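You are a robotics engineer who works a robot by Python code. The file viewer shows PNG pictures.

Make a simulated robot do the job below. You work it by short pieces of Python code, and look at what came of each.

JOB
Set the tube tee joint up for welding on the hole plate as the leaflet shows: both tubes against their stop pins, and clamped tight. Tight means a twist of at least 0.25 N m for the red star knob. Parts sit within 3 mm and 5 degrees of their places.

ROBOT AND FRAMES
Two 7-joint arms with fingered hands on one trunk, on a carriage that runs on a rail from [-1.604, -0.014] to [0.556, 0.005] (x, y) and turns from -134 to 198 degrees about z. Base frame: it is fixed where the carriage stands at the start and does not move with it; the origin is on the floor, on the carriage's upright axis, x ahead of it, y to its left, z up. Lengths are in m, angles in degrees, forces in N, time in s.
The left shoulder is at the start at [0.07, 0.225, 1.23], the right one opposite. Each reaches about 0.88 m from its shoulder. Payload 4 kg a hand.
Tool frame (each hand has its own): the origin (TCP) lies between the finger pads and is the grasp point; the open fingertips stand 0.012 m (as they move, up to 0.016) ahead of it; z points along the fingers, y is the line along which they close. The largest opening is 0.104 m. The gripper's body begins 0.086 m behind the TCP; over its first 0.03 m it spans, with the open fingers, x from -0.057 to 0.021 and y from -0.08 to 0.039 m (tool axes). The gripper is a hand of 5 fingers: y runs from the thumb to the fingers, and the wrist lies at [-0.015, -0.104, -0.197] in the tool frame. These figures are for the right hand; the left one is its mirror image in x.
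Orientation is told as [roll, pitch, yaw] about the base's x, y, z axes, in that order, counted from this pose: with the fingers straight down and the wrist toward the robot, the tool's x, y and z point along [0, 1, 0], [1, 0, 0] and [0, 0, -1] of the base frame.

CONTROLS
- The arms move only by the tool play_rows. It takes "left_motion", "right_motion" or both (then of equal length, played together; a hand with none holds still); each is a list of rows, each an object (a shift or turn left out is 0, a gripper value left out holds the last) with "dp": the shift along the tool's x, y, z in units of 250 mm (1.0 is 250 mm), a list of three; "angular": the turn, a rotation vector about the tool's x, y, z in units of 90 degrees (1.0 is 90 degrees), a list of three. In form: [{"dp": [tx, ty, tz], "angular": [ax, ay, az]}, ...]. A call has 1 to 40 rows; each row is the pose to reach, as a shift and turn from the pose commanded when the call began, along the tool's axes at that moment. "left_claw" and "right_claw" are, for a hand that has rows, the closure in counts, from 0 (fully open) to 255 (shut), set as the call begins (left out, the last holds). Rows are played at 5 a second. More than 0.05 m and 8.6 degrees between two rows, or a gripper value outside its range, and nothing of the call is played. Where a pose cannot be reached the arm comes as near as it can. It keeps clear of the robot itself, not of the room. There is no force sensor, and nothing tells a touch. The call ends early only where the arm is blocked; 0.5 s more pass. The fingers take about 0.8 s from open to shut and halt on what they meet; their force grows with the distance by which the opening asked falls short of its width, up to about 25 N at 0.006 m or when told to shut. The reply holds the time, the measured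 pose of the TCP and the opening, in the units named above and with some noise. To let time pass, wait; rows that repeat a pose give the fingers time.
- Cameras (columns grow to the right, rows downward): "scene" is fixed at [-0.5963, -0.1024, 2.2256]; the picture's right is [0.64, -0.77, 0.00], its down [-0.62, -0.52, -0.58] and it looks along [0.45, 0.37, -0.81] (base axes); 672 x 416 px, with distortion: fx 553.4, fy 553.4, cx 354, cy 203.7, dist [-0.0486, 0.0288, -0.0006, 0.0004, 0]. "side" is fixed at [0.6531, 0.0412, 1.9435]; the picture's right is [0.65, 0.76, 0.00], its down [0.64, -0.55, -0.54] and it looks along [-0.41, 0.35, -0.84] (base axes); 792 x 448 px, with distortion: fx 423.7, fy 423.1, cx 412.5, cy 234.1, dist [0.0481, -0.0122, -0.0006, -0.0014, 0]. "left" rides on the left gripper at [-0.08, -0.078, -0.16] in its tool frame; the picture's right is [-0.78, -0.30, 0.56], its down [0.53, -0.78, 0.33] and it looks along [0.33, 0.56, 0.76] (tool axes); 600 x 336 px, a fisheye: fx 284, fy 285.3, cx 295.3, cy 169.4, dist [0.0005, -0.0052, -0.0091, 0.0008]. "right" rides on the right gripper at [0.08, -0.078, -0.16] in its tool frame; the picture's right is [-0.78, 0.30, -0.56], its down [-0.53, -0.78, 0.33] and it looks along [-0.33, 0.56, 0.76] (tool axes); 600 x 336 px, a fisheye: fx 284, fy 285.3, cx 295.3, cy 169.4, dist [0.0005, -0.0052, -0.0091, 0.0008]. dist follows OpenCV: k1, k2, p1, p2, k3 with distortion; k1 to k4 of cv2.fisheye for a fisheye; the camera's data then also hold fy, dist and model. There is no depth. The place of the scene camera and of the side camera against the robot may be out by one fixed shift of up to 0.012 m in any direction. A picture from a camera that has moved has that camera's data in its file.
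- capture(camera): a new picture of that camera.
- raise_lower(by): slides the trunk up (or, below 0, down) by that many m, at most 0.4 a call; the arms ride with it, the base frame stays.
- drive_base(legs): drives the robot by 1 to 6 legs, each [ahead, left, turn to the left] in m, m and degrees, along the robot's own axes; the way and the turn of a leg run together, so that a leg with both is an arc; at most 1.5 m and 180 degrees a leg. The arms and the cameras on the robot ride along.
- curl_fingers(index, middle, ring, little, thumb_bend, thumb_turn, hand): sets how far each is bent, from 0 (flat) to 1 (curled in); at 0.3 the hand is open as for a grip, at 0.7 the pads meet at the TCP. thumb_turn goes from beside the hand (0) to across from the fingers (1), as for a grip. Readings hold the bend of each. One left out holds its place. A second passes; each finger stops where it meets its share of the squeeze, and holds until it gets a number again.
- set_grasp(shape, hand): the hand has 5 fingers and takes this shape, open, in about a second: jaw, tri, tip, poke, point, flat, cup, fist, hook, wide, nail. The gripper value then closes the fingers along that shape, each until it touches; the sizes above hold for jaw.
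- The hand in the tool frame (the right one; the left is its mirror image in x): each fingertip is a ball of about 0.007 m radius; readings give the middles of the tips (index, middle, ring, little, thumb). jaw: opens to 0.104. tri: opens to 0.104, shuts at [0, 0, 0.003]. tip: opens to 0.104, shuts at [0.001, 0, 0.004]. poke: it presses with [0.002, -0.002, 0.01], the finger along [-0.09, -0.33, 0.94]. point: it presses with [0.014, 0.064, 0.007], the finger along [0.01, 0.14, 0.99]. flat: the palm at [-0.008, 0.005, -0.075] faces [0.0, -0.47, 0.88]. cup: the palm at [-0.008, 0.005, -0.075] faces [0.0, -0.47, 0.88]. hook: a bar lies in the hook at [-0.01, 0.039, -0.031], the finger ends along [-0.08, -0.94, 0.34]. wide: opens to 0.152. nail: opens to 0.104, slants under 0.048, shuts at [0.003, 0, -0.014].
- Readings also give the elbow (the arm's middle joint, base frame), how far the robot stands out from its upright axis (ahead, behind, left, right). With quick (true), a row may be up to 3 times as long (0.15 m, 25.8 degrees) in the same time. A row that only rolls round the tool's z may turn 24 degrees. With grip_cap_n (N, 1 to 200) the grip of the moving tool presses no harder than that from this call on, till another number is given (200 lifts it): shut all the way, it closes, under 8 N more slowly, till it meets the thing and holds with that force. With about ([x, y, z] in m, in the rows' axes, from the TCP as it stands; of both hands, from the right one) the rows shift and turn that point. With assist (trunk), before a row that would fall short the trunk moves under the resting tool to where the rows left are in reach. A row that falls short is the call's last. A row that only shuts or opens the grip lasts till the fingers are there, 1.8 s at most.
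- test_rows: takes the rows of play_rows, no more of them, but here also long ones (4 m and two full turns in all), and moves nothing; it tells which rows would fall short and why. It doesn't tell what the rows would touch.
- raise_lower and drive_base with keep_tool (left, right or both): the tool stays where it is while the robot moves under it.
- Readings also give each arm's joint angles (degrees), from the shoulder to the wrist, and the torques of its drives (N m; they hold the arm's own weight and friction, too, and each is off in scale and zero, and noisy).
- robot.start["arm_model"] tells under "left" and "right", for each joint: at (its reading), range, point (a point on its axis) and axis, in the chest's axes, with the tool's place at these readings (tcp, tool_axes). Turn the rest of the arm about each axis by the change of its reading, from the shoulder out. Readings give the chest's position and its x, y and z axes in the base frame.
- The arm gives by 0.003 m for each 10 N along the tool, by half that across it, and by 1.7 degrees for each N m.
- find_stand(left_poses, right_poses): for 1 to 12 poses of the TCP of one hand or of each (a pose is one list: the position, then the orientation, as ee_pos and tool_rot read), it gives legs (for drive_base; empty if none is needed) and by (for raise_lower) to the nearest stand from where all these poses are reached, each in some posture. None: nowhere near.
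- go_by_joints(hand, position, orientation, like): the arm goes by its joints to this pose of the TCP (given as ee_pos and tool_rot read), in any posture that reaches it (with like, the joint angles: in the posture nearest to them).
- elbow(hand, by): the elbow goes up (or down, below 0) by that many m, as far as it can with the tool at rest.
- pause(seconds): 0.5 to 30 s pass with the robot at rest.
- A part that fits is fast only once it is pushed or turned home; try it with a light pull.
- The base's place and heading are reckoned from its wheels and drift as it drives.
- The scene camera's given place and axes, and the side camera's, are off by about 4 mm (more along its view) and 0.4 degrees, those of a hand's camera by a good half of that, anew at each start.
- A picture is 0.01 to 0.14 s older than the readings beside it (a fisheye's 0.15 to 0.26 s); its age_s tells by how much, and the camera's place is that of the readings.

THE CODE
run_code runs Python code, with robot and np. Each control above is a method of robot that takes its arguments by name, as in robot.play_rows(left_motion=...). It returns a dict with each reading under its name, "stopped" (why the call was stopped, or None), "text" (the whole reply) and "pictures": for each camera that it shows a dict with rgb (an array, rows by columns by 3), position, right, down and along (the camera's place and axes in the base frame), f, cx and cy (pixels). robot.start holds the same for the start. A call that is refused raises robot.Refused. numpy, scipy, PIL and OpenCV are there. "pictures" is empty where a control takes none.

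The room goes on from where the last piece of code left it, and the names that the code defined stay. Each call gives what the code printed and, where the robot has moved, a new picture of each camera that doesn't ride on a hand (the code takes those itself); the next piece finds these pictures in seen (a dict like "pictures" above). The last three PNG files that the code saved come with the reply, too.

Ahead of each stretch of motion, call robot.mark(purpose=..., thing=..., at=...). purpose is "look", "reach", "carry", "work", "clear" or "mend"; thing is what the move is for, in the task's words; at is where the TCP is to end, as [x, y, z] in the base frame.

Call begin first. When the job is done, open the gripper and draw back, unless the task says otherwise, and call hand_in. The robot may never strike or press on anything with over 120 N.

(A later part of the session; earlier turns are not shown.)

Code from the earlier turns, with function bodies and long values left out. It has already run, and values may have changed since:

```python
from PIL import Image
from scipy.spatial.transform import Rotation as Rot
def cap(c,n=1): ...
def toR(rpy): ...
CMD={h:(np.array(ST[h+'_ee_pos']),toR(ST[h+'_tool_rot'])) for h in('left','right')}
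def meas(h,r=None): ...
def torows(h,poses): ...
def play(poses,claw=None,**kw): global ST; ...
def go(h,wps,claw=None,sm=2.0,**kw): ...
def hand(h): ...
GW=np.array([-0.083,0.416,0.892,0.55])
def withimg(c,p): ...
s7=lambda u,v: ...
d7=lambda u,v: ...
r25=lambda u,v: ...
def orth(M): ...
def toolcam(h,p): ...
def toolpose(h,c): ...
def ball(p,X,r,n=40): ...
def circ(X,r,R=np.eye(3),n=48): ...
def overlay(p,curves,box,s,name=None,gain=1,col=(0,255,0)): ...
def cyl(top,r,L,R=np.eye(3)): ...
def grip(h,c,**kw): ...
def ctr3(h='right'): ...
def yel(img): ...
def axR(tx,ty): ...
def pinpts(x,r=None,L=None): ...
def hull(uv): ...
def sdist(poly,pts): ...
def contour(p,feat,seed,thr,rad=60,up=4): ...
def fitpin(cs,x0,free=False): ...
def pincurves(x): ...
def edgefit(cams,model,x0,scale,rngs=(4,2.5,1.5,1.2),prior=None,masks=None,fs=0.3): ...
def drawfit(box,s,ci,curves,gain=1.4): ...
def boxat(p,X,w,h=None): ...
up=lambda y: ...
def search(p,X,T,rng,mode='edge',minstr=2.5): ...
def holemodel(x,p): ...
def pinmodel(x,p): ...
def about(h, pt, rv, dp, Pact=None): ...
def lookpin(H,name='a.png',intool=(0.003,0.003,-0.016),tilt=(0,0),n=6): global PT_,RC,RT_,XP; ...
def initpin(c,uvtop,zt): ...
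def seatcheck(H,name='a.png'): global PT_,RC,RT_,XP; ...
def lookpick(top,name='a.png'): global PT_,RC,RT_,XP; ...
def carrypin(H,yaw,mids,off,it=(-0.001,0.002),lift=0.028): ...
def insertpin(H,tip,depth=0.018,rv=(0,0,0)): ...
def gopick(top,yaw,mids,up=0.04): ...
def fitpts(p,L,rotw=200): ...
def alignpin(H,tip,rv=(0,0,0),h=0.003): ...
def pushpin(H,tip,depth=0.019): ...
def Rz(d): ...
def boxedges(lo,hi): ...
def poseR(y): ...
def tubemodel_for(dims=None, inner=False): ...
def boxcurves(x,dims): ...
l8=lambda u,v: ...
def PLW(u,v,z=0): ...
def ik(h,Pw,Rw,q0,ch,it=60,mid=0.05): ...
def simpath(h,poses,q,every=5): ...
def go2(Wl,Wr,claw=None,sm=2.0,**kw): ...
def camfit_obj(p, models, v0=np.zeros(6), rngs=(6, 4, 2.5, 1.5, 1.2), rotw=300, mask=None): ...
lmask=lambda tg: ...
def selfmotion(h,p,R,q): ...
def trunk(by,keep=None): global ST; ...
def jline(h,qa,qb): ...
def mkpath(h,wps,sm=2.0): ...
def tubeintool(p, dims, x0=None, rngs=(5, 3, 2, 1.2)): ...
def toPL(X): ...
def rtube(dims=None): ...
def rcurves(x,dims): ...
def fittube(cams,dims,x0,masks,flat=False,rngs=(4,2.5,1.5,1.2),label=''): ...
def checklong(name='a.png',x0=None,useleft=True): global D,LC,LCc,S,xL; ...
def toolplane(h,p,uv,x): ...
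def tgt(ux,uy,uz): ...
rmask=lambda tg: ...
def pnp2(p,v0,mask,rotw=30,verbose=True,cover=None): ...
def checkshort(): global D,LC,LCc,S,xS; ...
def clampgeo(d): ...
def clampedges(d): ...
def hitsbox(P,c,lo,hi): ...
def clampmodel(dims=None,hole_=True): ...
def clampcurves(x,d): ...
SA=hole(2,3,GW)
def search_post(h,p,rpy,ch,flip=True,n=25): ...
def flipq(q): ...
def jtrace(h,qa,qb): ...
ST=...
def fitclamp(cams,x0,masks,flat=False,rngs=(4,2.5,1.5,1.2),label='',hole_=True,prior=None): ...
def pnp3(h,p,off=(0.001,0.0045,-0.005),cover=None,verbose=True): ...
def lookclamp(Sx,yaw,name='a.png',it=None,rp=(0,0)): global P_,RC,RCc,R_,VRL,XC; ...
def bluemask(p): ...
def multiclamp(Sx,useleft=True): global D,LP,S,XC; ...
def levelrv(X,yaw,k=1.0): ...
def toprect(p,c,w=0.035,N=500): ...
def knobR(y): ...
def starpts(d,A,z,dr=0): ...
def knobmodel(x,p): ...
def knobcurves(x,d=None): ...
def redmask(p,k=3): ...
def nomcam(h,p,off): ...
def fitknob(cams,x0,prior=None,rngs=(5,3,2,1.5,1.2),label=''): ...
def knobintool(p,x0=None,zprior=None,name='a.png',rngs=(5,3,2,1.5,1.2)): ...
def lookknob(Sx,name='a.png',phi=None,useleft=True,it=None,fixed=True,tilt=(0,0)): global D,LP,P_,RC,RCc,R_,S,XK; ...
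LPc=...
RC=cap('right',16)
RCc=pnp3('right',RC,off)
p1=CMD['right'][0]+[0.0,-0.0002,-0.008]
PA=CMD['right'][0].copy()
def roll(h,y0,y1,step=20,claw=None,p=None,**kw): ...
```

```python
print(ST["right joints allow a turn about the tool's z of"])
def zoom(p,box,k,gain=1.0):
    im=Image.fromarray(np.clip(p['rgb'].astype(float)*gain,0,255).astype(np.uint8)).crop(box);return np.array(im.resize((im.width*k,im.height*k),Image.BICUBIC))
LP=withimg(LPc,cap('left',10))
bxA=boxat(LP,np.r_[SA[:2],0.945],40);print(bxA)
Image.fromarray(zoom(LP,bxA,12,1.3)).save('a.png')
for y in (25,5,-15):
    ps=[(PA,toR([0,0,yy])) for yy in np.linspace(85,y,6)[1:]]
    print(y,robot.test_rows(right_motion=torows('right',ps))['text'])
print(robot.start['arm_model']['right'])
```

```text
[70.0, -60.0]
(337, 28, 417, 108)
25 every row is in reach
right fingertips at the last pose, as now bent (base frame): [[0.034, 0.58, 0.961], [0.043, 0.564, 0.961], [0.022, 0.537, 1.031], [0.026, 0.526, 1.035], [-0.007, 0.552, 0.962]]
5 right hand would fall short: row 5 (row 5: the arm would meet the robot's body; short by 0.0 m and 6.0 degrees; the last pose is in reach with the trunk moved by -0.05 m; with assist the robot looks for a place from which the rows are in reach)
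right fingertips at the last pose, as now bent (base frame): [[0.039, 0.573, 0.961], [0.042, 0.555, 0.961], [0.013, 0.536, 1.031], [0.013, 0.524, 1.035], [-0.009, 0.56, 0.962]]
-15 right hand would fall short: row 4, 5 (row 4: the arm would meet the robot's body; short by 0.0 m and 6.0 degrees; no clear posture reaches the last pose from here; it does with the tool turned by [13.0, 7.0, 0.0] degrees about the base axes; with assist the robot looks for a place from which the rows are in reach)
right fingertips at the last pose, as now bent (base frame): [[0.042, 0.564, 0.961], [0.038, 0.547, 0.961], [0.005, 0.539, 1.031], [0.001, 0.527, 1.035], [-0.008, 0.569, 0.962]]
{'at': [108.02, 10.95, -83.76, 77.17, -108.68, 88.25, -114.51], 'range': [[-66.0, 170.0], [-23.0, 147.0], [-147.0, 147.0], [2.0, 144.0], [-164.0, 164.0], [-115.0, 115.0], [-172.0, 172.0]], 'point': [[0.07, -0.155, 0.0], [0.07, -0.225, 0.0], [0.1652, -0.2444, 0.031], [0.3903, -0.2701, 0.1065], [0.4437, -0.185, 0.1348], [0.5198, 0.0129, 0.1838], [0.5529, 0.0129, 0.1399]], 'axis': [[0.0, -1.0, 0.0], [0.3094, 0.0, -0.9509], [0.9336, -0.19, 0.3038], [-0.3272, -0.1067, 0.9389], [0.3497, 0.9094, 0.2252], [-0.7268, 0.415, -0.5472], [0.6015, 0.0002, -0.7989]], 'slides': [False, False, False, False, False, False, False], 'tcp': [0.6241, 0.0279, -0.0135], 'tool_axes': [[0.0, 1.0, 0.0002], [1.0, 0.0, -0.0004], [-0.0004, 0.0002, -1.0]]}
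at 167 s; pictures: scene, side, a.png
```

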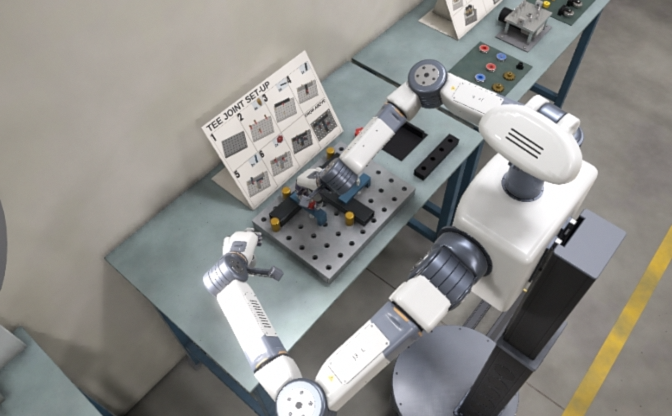

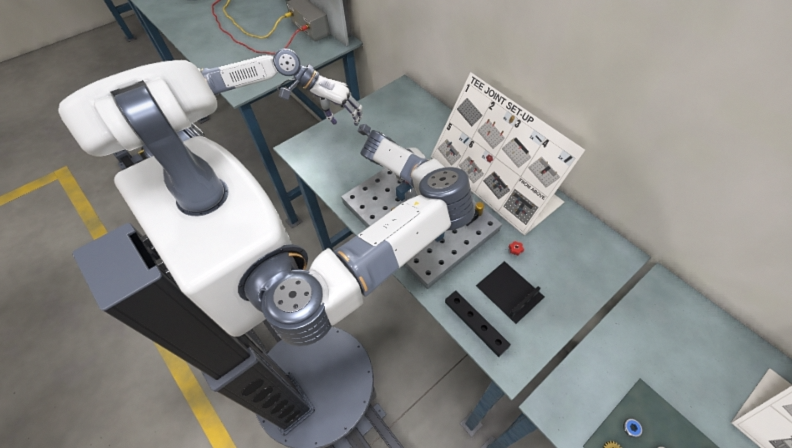

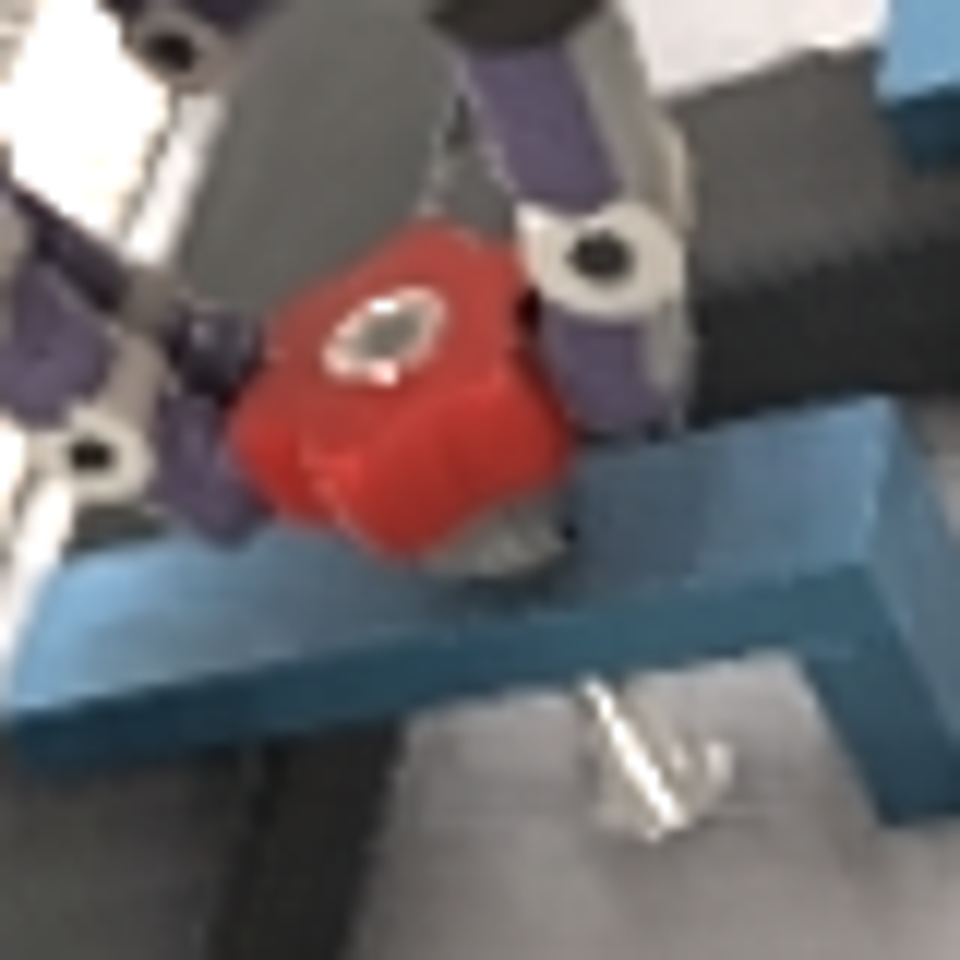

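```python
robot.mark(purpose="work",thing="red star knob",at=[0.0158,0.5616,0.965])
r=roll('right',85,25,15)
hand('right')
b=lookknob(SA,'a.png',fixed=False)
Image.fromarray(zoom(LP,bxA,10,1.3)).save('b.png')
```

```text
right t 168.7 stopped None pos [0.0152 0.5636 0.9668] rot [0.3, -0.1, 24.7] w 0.0343 dP(mm) [-0.6  2.   1.8] dR [ 0.31  0.04 -0.3 ]
   q [74.6, -15.5, -93.3, 54.2, 50.9, -108.3, 133.3] tau [13.44, -3.14, 4.41, 2.16, 0.25, -0.93, -0.26] chestz 1.2989
tri 0.0343 [0.57, 0.57, 1.0, 1.0, 0.56, 1.0] [[0.0083, 0.0242, 0.0035], [-0.0096, 0.0233, 0.0034], [-0.0249, -0.0049, -0.0662], [-0.0371, -0.0057, -0.0706], [0.0014, -0.0258, 0.0032]]
pnp3 9 tool [0.0156 0.5662 0.9604] [ 0.25  0.05 25.85] off cmd [-0.2  4.6 -4.7]
hand knob [0.0142 0.5674 0.9693] phi,tilt [-64.    1.2   2.3] 0.23 [82]
multi knob [0.0148 0.5671 0.9683] phi,tilt [-63.4   0.8   1.3] 0.3 [78, 52]
in tool [ 0.0012 -0.0003 -0.0079] hub bottom - stud top mm [ -1.4   0.6 -19.2] top over plate 76.3
at 169 s; pictures: scene, side, a.png, b.png
```

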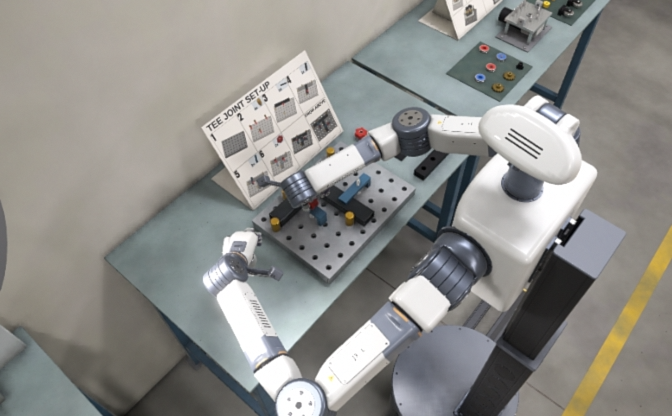

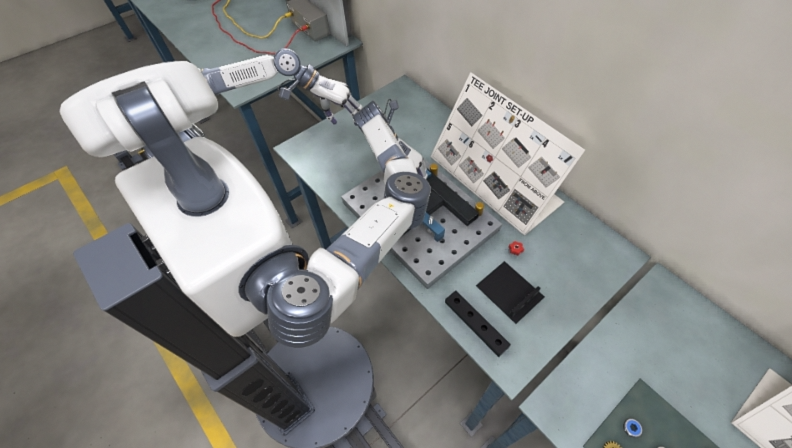

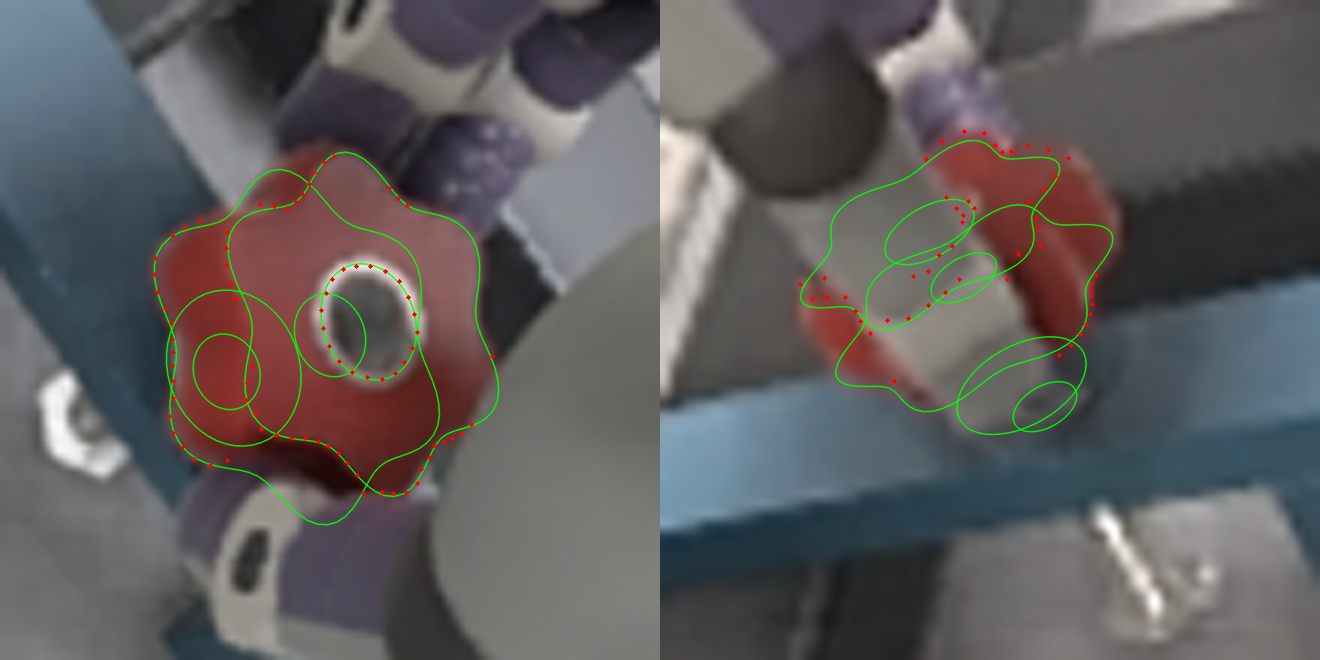

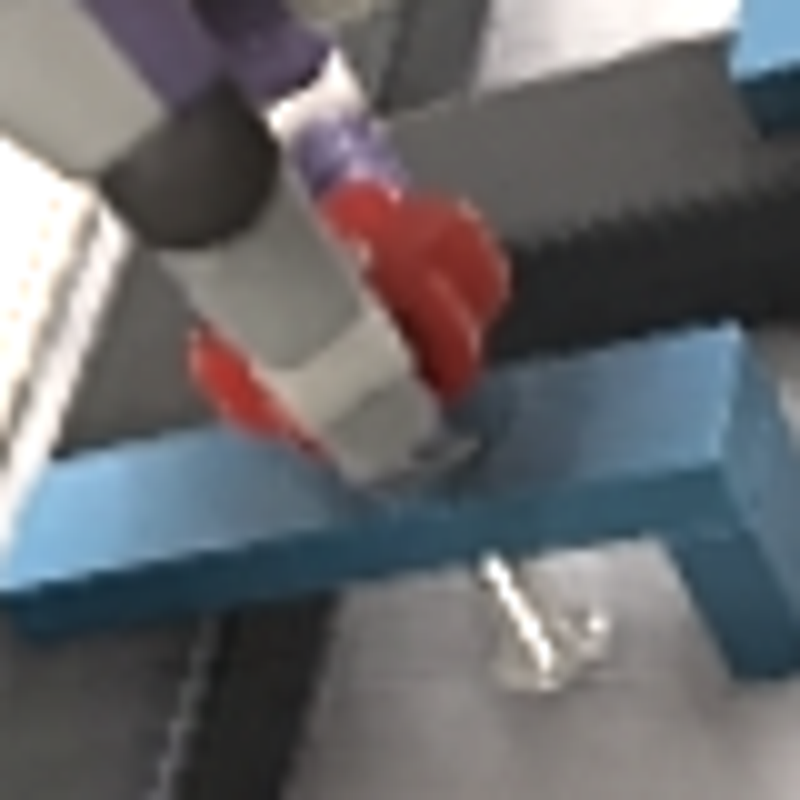

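```python
robot.mark(purpose="work",thing="red star knob",at=[0.0158,0.5616,0.966])
def back(h,y0,y1,p,claw=120,step=22.5):
    n=int(np.ceil(abs(y1-y0-2)/step-1e-6));ys=[y0+2]+list(np.linspace(y0+2,y1,n+1)[1:])
    return play({h:[(p,toR([0,0,y])) for y in ys]},{h:claw})
PA=PA+[0,0,0.0015]
r=back('right',25,205,PA)
hand('right')
b=lookknob(SA,'a.png')
```

```text
right t 171.3 stopped None pos [0.0162 0.561  0.9662] rot [-0.1, -0.5, -155.1] w 0.0556 dP(mm) [ 0.4 -0.6 -0.3] dR [-0.12  0.5  -0.1 ]
   q [73.1, 3.7, -83.8, 52.9, 109.7, -70.8, -74.6] tau [18.74, -1.99, 6.58, 3.01, 0.67, 0.48, -0.04] chestz 1.2989
tri 0.0556 [0.49, 0.49, 0.95, 0.96, 0.49, 1.0] [[0.0093, 0.0344, 0.0043], [-0.0089, 0.0353, 0.0042], [-0.0254, -0.0077, -0.0555], [-0.0359, -0.0091, -0.0622], [-0.0001, -0.0362, 0.0031]]
pnp3 14 tool [0.0145 0.5661 0.9603] [   0.1    -0.35 -155.42] off cmd [-1.3  4.4 -6.2]
hand knob [0.0159 0.567  0.9677] phi,tilt [-236.8   -0.2    1. ] 0.18 [103]
multi knob [0.016  0.5669 0.9679] phi,tilt [-236.9   -0.     0.6] 0.28 [103, 20, 8, 20]
in tool [-0.0001 -0.0017 -0.0076] hub bottom - stud top mm [  0.2  -0.1 -19.6] top over plate 75.9
at 171 s; pictures: scene, side, a.png
```

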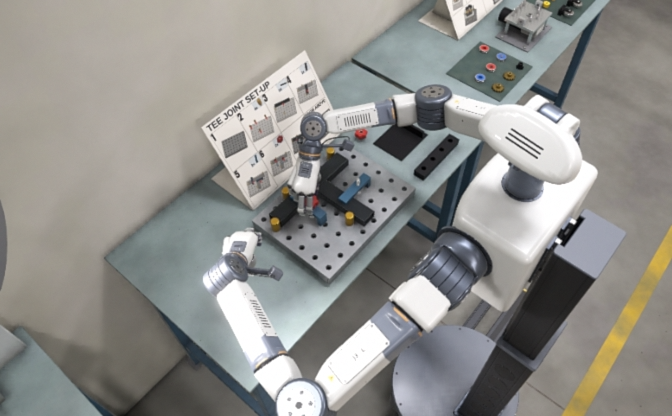

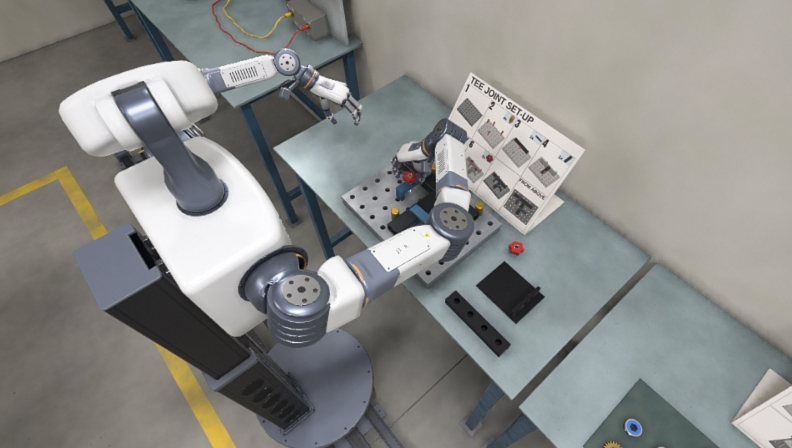

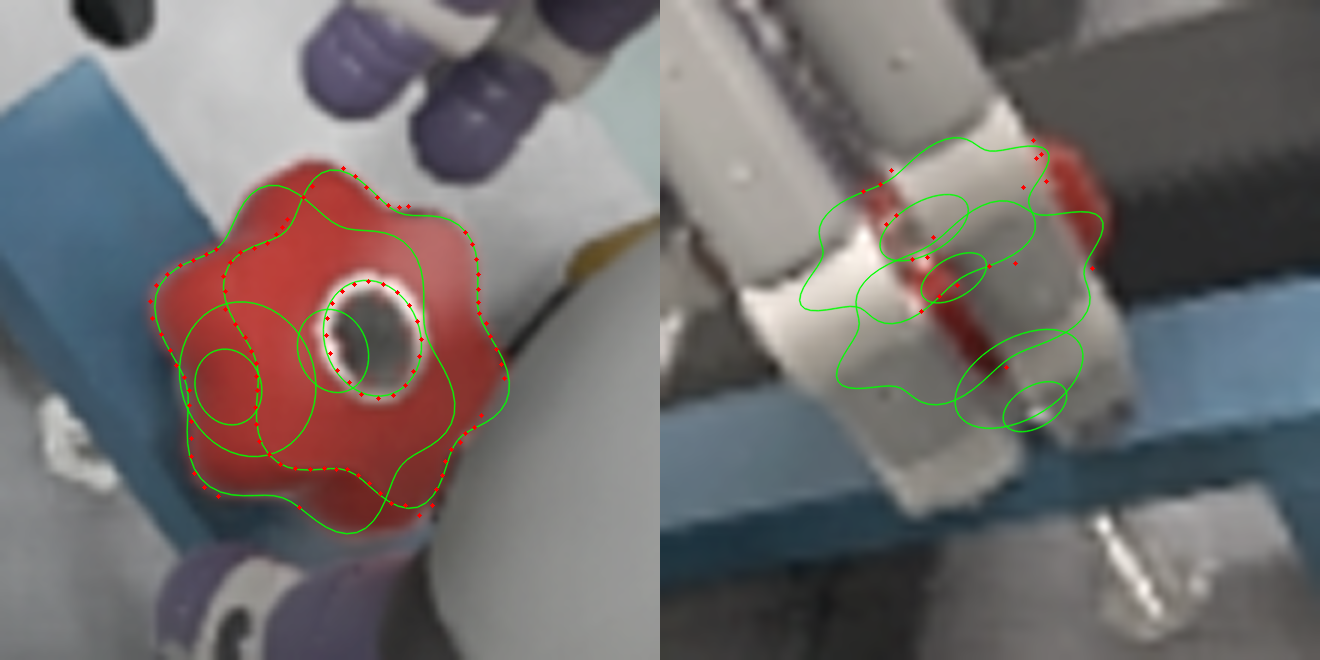

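```python
robot.mark(purpose="work",thing="red star knob",at=[0.0158,0.5616,0.966])
def fwd(h,y0,y1,p,dz=-0.0012,claw=181,step=22.5,**kw):
    n=int(np.ceil(abs(y1-y0+4)/step-1e-6))
    ps=[(p,toR([0,0,y0])),(p+[0,0,dz*0.3],toR([0,0,y0-1])),(p+[0,0,dz],toR([0,0,y0-6]))]+[(p+[0,0,dz],toR([0,0,y])) for y in np.linspace(y0-6,y1,n+1)[1:]]
    return play({h:ps},{h:claw},**kw)
def back(h,y0,y1,p,claw=120,step=23):
    n=int(np.ceil(abs(y1-y0-2)/step-1e-6));ys=[y0,y0+2]+list(np.linspace(y0+2,y1,n+1)[1:])
    return play({h:[(p,toR([0,0,y])) for y in ys]},{h:claw})
PA=PA+[0.0002,0.0003,0]
r=fwd('right',209,27,PA,step=23);hand('right')
b=lookknob(SA,'b.png',fixed=False)
```

```text
right t 174.2 stopped None pos [0.0155 0.5626 0.9656] rot [0.1, 0.2, 26.8] w 0.034 dP(mm) [-0.5  0.7  0.3] dR [-0.    0.22 -0.2 ]
   q [72.3, -14.7, -89.6, 55.6, 45.6, -109.5, 130.3] tau [15.58, -3.15, 4.84, 2.66, -0.26, -0.98, -0.21] chestz 1.2974
tri 0.034 [0.57, 0.57, 1.0, 1.0, 0.56, 1.0] [[0.0085, 0.0238, 0.0045], [-0.0098, 0.0246, 0.0026], [-0.0257, -0.0036, -0.0655], [-0.0371, -0.0061, -0.0698], [0.0009, -0.0256, 0.0023]]
pnp3 10 tool [0.0156 0.5663 0.9596] [ 0.4   0.27 28.52] off cmd [-0.4  4.3 -5.7]
hand knob [0.0146 0.5673 0.968 ] phi,tilt [-54.5   2.3   1.5] 0.19 [90]
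multi knob [0.0154 0.5671 0.9669] phi,tilt [-54.3   1.6   0.3] 0.3 [88, 54]
in tool [ 0.0009  0.0001 -0.0073] hub bottom - stud top mm [ -0.3   0.9 -20.6] top over plate 74.9
at 174 s; pictures: scene, side, b.png
```

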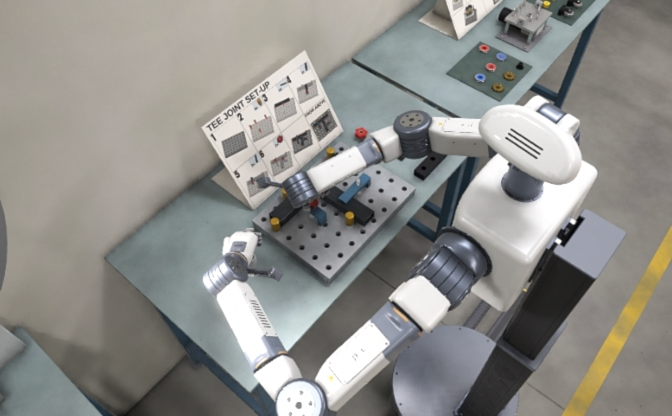

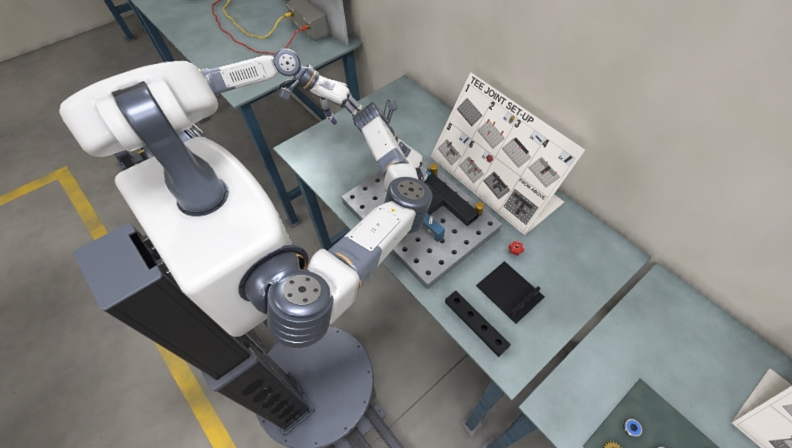

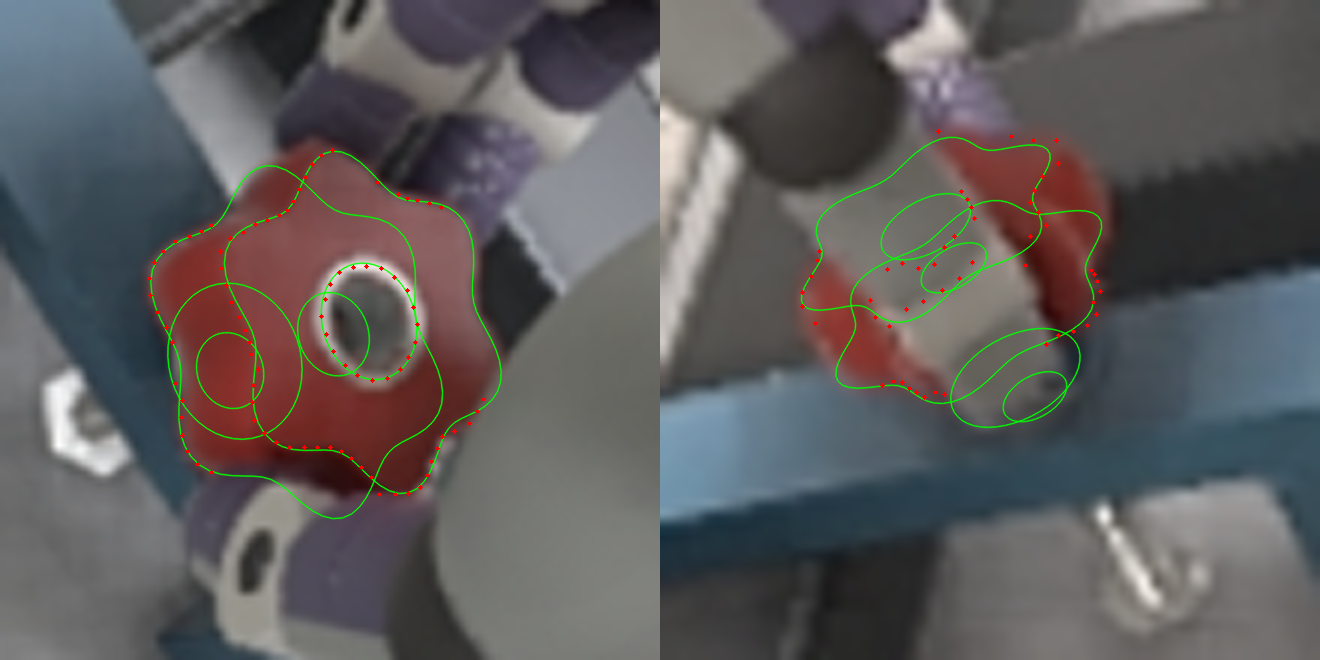

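```python
robot.mark(purpose="work",thing="red star knob",at=[0.0158,0.5616,0.965])
PA=PA+[0,0,-0.0008]
r=back('right',27,210,PA);hand('right');print(ST['right_elbow'])
b=lookknob(SA,'a.png')
ps=[(PA,toR([0,0,yy])) for yy in np.linspace(210,30,9)[1:]]
print(robot.test_rows(right_motion=torows('right',ps))['text'])
```

```text
right t 178.0 stopped None pos [0.0153 0.562  0.9665] rot [-0.1, -0.1, -150.0] w 0.0558 dP(mm) [-0.7  0.1  0.8] dR [ 0.04  0.14 -0.  ]
   q [73.3, 1.0, -83.2, 48.2, 110.0, -75.0, -80.5] tau [19.24, -1.43, 5.8, 3.53, 0.66, 0.27, -0.08] chestz 1.2997
tri 0.0558 [0.49, 0.49, 0.95, 0.96, 0.48, 1.0] [[0.0094, 0.0342, 0.0042], [-0.0091, 0.0351, 0.0045], [-0.0252, -0.0069, -0.0546], [-0.0357, -0.0099, -0.0605], [0.0, -0.0366, 0.0034]]
[0.3174, 0.3954, 1.2049]
pnp3 14 tool [0.0133 0.5668 0.96  ] [   0.18    0.02 -150.  ] off cmd [-2.8  4.9 -5.7]
hand knob [0.0165 0.5667 0.968 ] phi,tilt [-236.9   -0.7    0.2] 0.29 [107]
multi knob [0.0167 0.5667 0.9683] phi,tilt [-237.2   -0.1   -0. ] 0.26 [107, 8, 7, 21]
in tool [ 0.0019 -0.0029 -0.0082] hub bottom - stud top mm [  1.1  -0.3 -19.2] top over plate 76.3
right hand would fall short: row 8 (row 8: the arm is stretched; short by 0.001 m and 152.0 degrees; another posture of the arm reaches the last pose; with assist the robot looks for a place from which the rows are in reach)
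right fingertips at the last pose, as now bent (base frame): [[0.041, 0.587, 0.962], [0.051, 0.572, 0.962], [0.023, 0.537, 1.021], [0.026, 0.526, 1.027], [-0.015, 0.544, 0.963]]
at 178 s; pictures: scene, side, a.png
```

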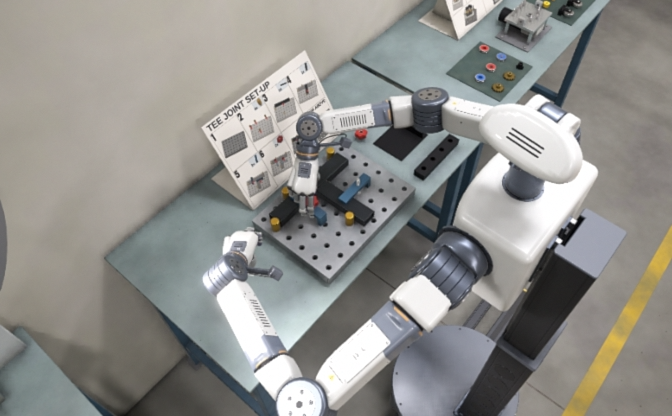

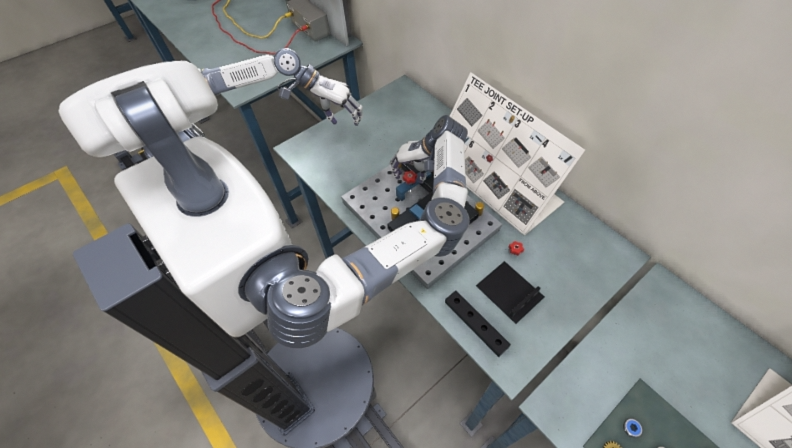

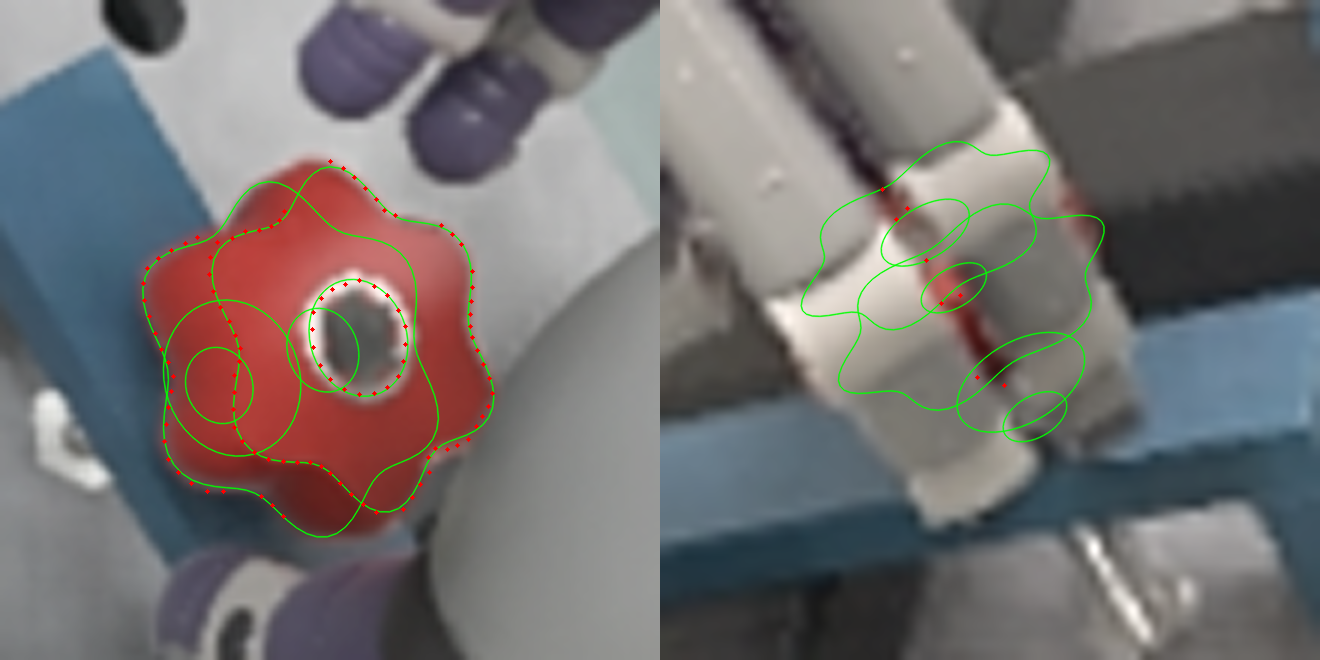

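```python
def torows(h,ps):
    P0,R0=CMD[h];rows=[];prev=np.zeros(3)
    for p,R in ps:
        rv=Rot.from_matrix(R0.T@R).as_rotvec();a=np.linalg.norm(rv)
        if a>1e-6:
            alt=rv*(1-2*np.pi/a)
            if np.linalg.norm(alt-prev)<np.linalg.norm(rv-prev): rv=alt
        prev=rv
        rows.append({'dp':[float(x) for x in np.round(R0.T@(p-P0)/0.25,7)],'angular':[float(x) for x in np.round(rv/(np.pi/2),7)]})
    return rows
ps=[(PA,toR([0,0,yy])) for yy in np.linspace(210,28,9)[1:]]
print(robot.test_rows(right_motion=torows('right',ps))['text'])
def ktop(Sx,cams=None):
    pr=lambda y:np.r_[(y[0]-Sx[0])*2e4,(y[1]-Sx[1])*2e4,y[4]*300,y[5]*300]
    x=fitknob(cams or [RCc],XK,prior=pr,rngs=(2,1.5,1.2),label='on axis');print('  top over plate',round((x[2]-GW[2])*1000,2),'phi mod60',round(np.degrees(x[3])%60,1));return x
x=ktop(SA)
```

```text
every row is in reach
right fingertips at the last pose, as now bent (base frame): [[0.042, 0.586, 0.962], [0.051, 0.57, 0.962], [0.022, 0.537, 1.021], [0.025, 0.526, 1.027], [-0.016, 0.545, 0.963]]
on axis knob [0.0162 0.5669 0.9675] phi,tilt [-237.5   -0.     0. ] 0.2 [106]
  top over plate 75.49 phi mod60 2.5
at 178 s; pictures: scene, side
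```

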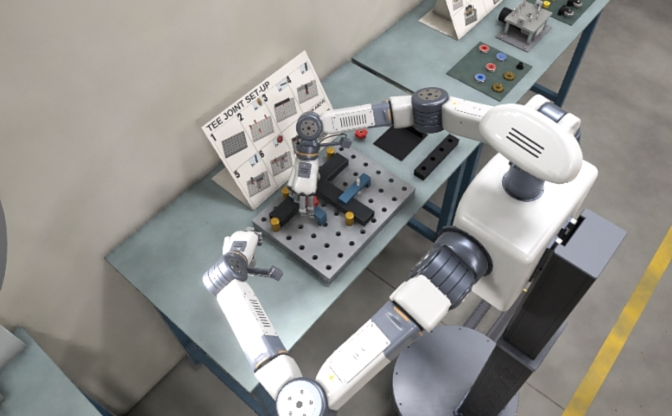

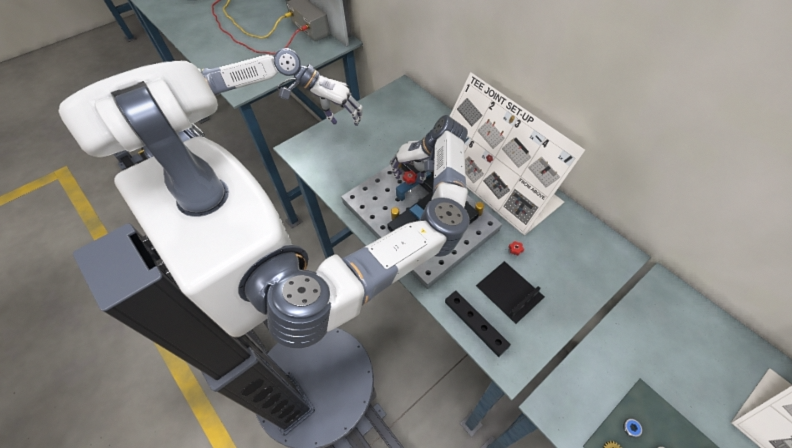

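```python
def ktop(Sx,cams=None):
    pr=lambda y:np.r_[(y[0]-Sx[0])*3e5,(y[1]-Sx[1])*3e5,y[4]*3000,y[5]*3000]
    x0=XK.copy();x0[2]-=0.0;x0[:2]=Sx[:2];x0[4:]=0
    fn=lambda y:np.r_[Sx[:2],y[0],y[1],0,0]
    def model(y,p):
        f=knobmodel(fn(y),p);return lambda z:f(fn(z))
    cs=cams or [RCc]
    y=edgefit(cs,model,[XK[2],XK[3]],[0.001,0.02],masks=[redmask(p) for p in cs],rngs=(2.5,1.5,1.2))
    print('  on axis: top over plate',round((y[0]-GW[2])*1000,2),'phi mod60',round(np.degrees(y[1])%60,1),round(edgefit.med,2),edgefit.n);return fn(y)
x=ktop(SA)
robot.mark(purpose="work",thing="red star knob",at=[0.0158,0.5616,0.965])
PA=PA+[0.0006,0,0]
r=fwd('right',210,30,PA,dz=-0.002,step=23);hand('right')
b=lookknob(SA,'b.png',fixed=False);x=ktop(SA);x=ktop(SA,[LP]);print(ST['right_elbow'])
```

```text
on axis: top over plate 74.64 phi mod60 2.6 0.3 [108]
right t 181.3 stopped None pos [0.0152 0.5638 0.9656] rot [-0.1, -0.3, 29.5] w 0.0333 dP(mm) [-1.4  1.9  1.9] dR [ 0.06 -0.31 -0.5 ]
   q [71.1, -14.0, -88.7, 57.2, 42.6, -109.4, 127.9] tau [13.76, -2.08, 4.63, 1.98, 0.11, -0.92, -0.21] chestz 1.3013
tri 0.0333 [0.57, 0.57, 1.0, 1.0, 0.56, 1.0] [[0.0084, 0.0245, 0.0042], [-0.0092, 0.0245, 0.0036], [-0.0249, -0.0035, -0.0652], [-0.037, -0.0054, -0.0714], [0.0009, -0.026, 0.0031]]
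pnp3 failed
hand knob [0.0143 0.5656 0.9678] phi,tilt [-56.7   0.6   1.1] 0.18 [93]
multi knob [0.0142 0.5656 0.968 ] phi,tilt [-56.8   0.8   1.3] 0.3 [90, 45]
in tool [ 0.0018 -0.0013 -0.0088] hub bottom - stud top mm [ -2.   -1.  -19.5] top over plate 76.0
  on axis: top over plate 74.97 phi mod60 5.4 0.5 [52]
  on axis: top over plate 75.89 phi mod60 53.7 0.5 [46]
[0.2257, 0.3775, 1.195]
at 181 s; pictures: scene, side, b.png
```

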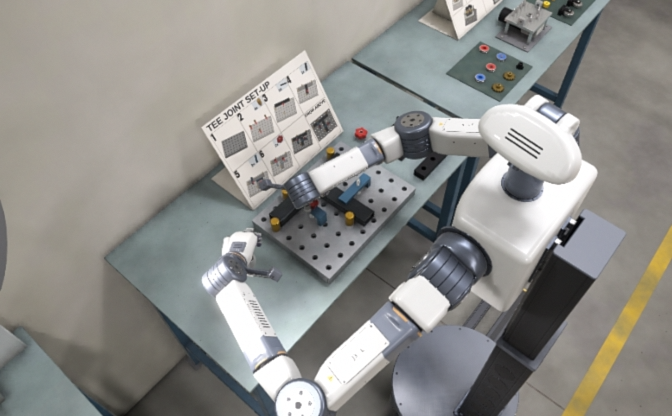

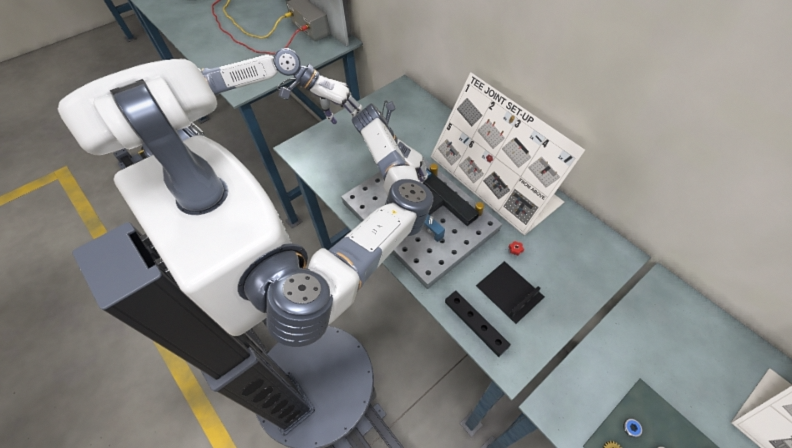

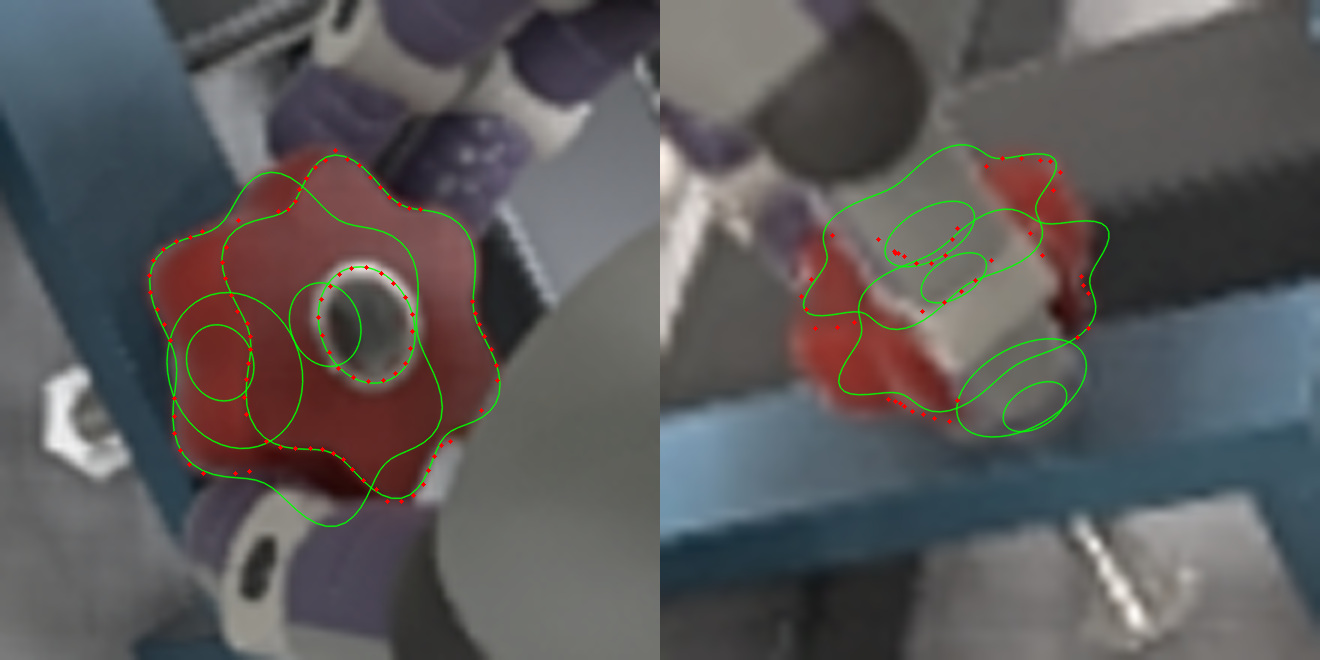

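```python
robot.mark(purpose="work",thing="red star knob",at=[0.0166,0.562,0.969])
LPa=pnp3('left',cap('left',6),np.zeros(3)) 
RCa=RC
r=play({'right':[(CMD['right'][0]+[0,0,0.003],CMD['right'][1]),(CMD['right'][0]+[0,0,0.0055],CMD['right'][1])]});hand('right')
RCb=cap('right',6);LPb=cap('left',6)
Image.fromarray(np.vstack([np.hstack([zoom(p,bxA,7,1.3) for p in (LPa,LPb)]),np.hstack([zoom(p,(220,160,332,260),5,1.3) for p in (RCa,RCb)])])).save('a.png')
```

```text
pnp3 19 tool [-0.2358  0.5221  1.0299] [ -0.26 -12.64  37.67] off cmd [-0.8  2.1 -5.1]
right t 181.9 stopped None pos [0.0154 0.5633 0.9662] rot [-0.2, -0.2, 29.5] w 0.0332 dP(mm) [-1.2  1.4 -3. ] dR [-0.07 -0.27 -0.5 ]
   q [71.2, -14.0, -88.5, 57.4, 42.7, -109.8, 127.8] tau [17.99, -3.1, 6.12, 2.28, -0.84, -1.51, -0.21] chestz 1.3004
tri 0.0332 [0.57, 0.57, 1.0, 1.0, 0.56, 1.0] [[0.0084, 0.0245, 0.0042], [-0.0092, 0.0245, 0.0036], [-0.0249, -0.0035, -0.0652], [-0.037, -0.0054, -0.0714], [0.0018, -0.0265, 0.0029]]
at 182 s; pictures: scene, side, a.png
```

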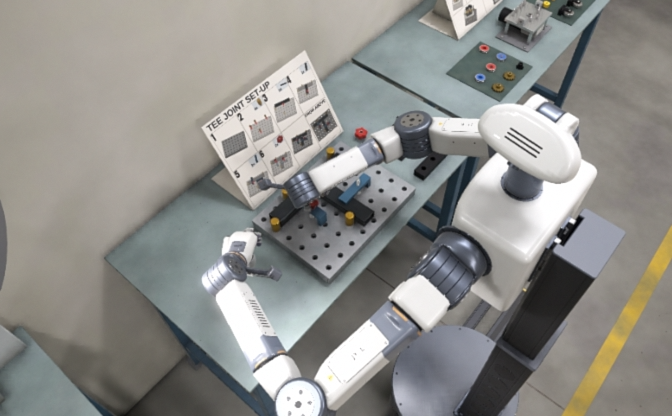

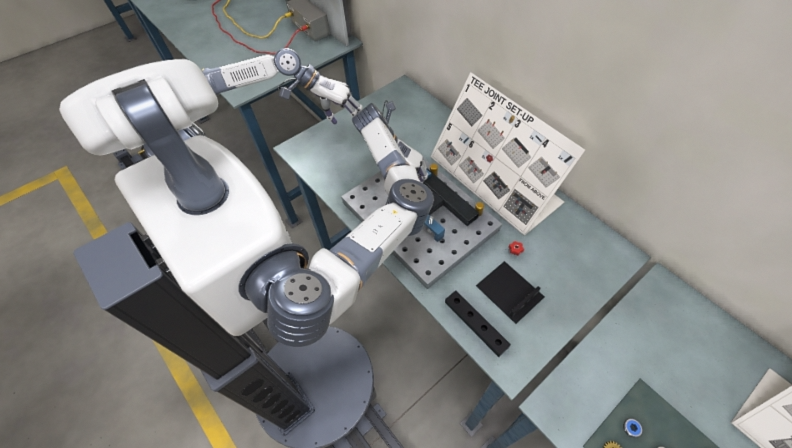

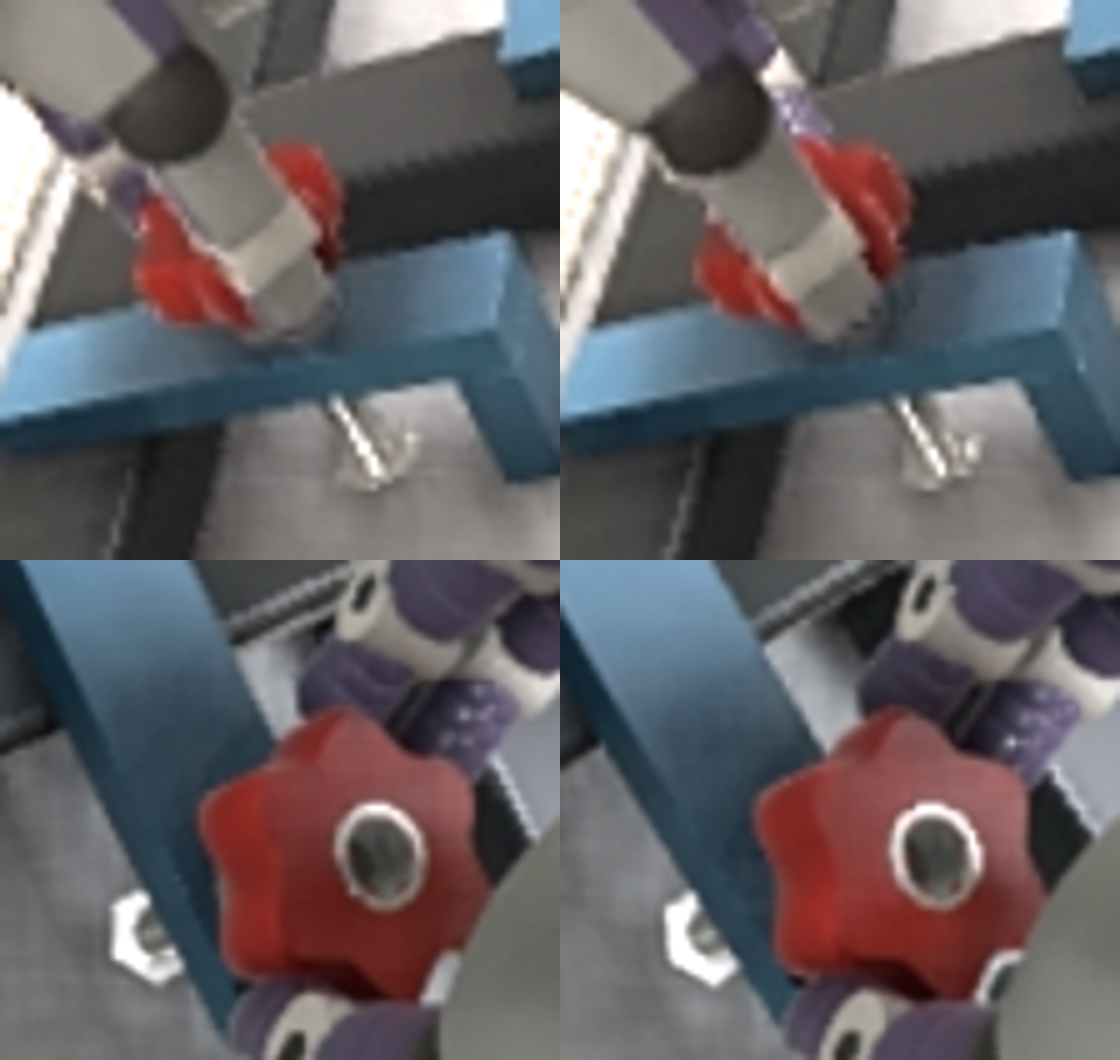

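```python
robot.mark(purpose="work",thing="red star knob",at=[0.0162,0.562,0.964])
PA=np.array([0.0162,0.5622,0.9655])
def slip(name='a.png'):
    global RC,XI
    RC=cap('right',4);XI=knobintool(RC,x0=np.array([0,0,0.007,0,0,0.]),name=name);return XI
def rep(): print('   dR',np.round(np.degrees(Rot.from_matrix(meas('right')[1]@CMD['right'][1].T).as_rotvec()),2),'w',ST['right_width'],'elbow z',ST['right_elbow'][2])
for k in range(2):
    r=back('right',30,210,PA)
    if r['stopped']: break
    r=fwd('right',210,30,PA,dz=-0.0006,step=23);hand('right');rep()
    PA=PA+[0,0,-0.0007]
    if r['stopped']: break
    slip()
    if abs((np.degrees(XI[3])+30)%60-30)>10: break
LPa=pnp3('left',cap('left',6),np.zeros(3));Image.fromarray(zoom(LPa,bxA,8,1.3)).save('b.png')
```

```text
right t 185.3 stopped None pos [0.0159 0.5622 0.9666] rot [0.0, -0.1, -150.0] w 0.056 dP(mm) [-0.3  0.   1.1] dR [-0.05  0.09 -0.  ]
   q [73.0, 0.8, -81.7, 47.9, 108.7, -75.9, -80.4] tau [18.6, -1.41, 6.75, 2.49, 0.78, 0.15, -0.07] chestz 1.2963
right t 188.6 stopped None pos [0.0153 0.5632 0.9645] rot [0.2, 0.2, 30.2] w 0.0345 dP(mm) [-0.9  1.  -0.4] dR [0.07 0.27 0.2 ]
   q [72.0, -13.6, -89.5, 58.2, 44.2, -108.8, 128.1] tau [14.77, -2.92, 4.9, 1.86, -0.42, -0.04, -0.02] chestz 1.2977
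tri 0.0345 [0.57, 0.57, 1.0, 1.0, 0.58, 1.0] [[0.0079, 0.0256, 0.0046], [-0.0097, 0.024, 0.0029], [-0.0255, -0.0039, -0.0647], [-0.0364, -0.0051, -0.0701], [-0.0006, -0.0256, 0.0034]]
   dR [0.07 0.27 0.2 ] w 0.0345 elbow z 1.1969
rel. hand (yaw-90 frame) knob [-0.0022 -0.0008  0.0083] phi,tilt [ 4.2 -1.3  1.6] 0.19 [86]
right t 192.2 stopped None pos [0.0161 0.5627 0.9654] rot [0.1, -0.4, -150.0] w 0.0551 dP(mm) [-0.1  0.5  0.6] dR [-0.29  0.3   0.  ]
   q [72.9, 1.0, -82.5, 48.0, 109.5, -75.3, -80.8] tau [18.62, -2.1, 5.14, 3.09, 0.63, 0.33, 0.0] chestz 1.2998
right t 195.5 stopped None pos [0.0146 0.5631 0.9643] rot [0.2, -0.1, 30.3] w 0.034 dP(mm) [-1.6  0.9  0.1] dR [0.22 0.01 0.3 ]
   q [71.4, -13.8, -88.6, 57.7, 42.7, -109.1, 127.6] tau [14.94, -2.88, 5.08, 1.94, -0.65, -0.48, 0.02] chestz 1.2979
tri 0.034 [0.57, 0.57, 1.0, 1.0, 0.58, 1.0] [[0.0092, 0.0241, 0.0042], [-0.0093, 0.0245, 0.0033], [-0.0251, -0.0042, -0.0651], [-0.0372, -0.0059, -0.07], [-0.0007, -0.0264, 0.0033]]
   dR [0.22 0.01 0.3 ] w 0.034 elbow z 1.1924
rel. hand (yaw-90 frame) knob [-0.0006 -0.0007  0.0074] phi,tilt [ 6.9 -0.9  1.7] 0.22 [88]
pnp3 19 tool [-0.236   0.5217  1.0302] [ -0.21 -12.65  37.65] off cmd [-1.   1.7 -4.8]
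at 196 s; pictures: scene, side, a.png, b.png
```

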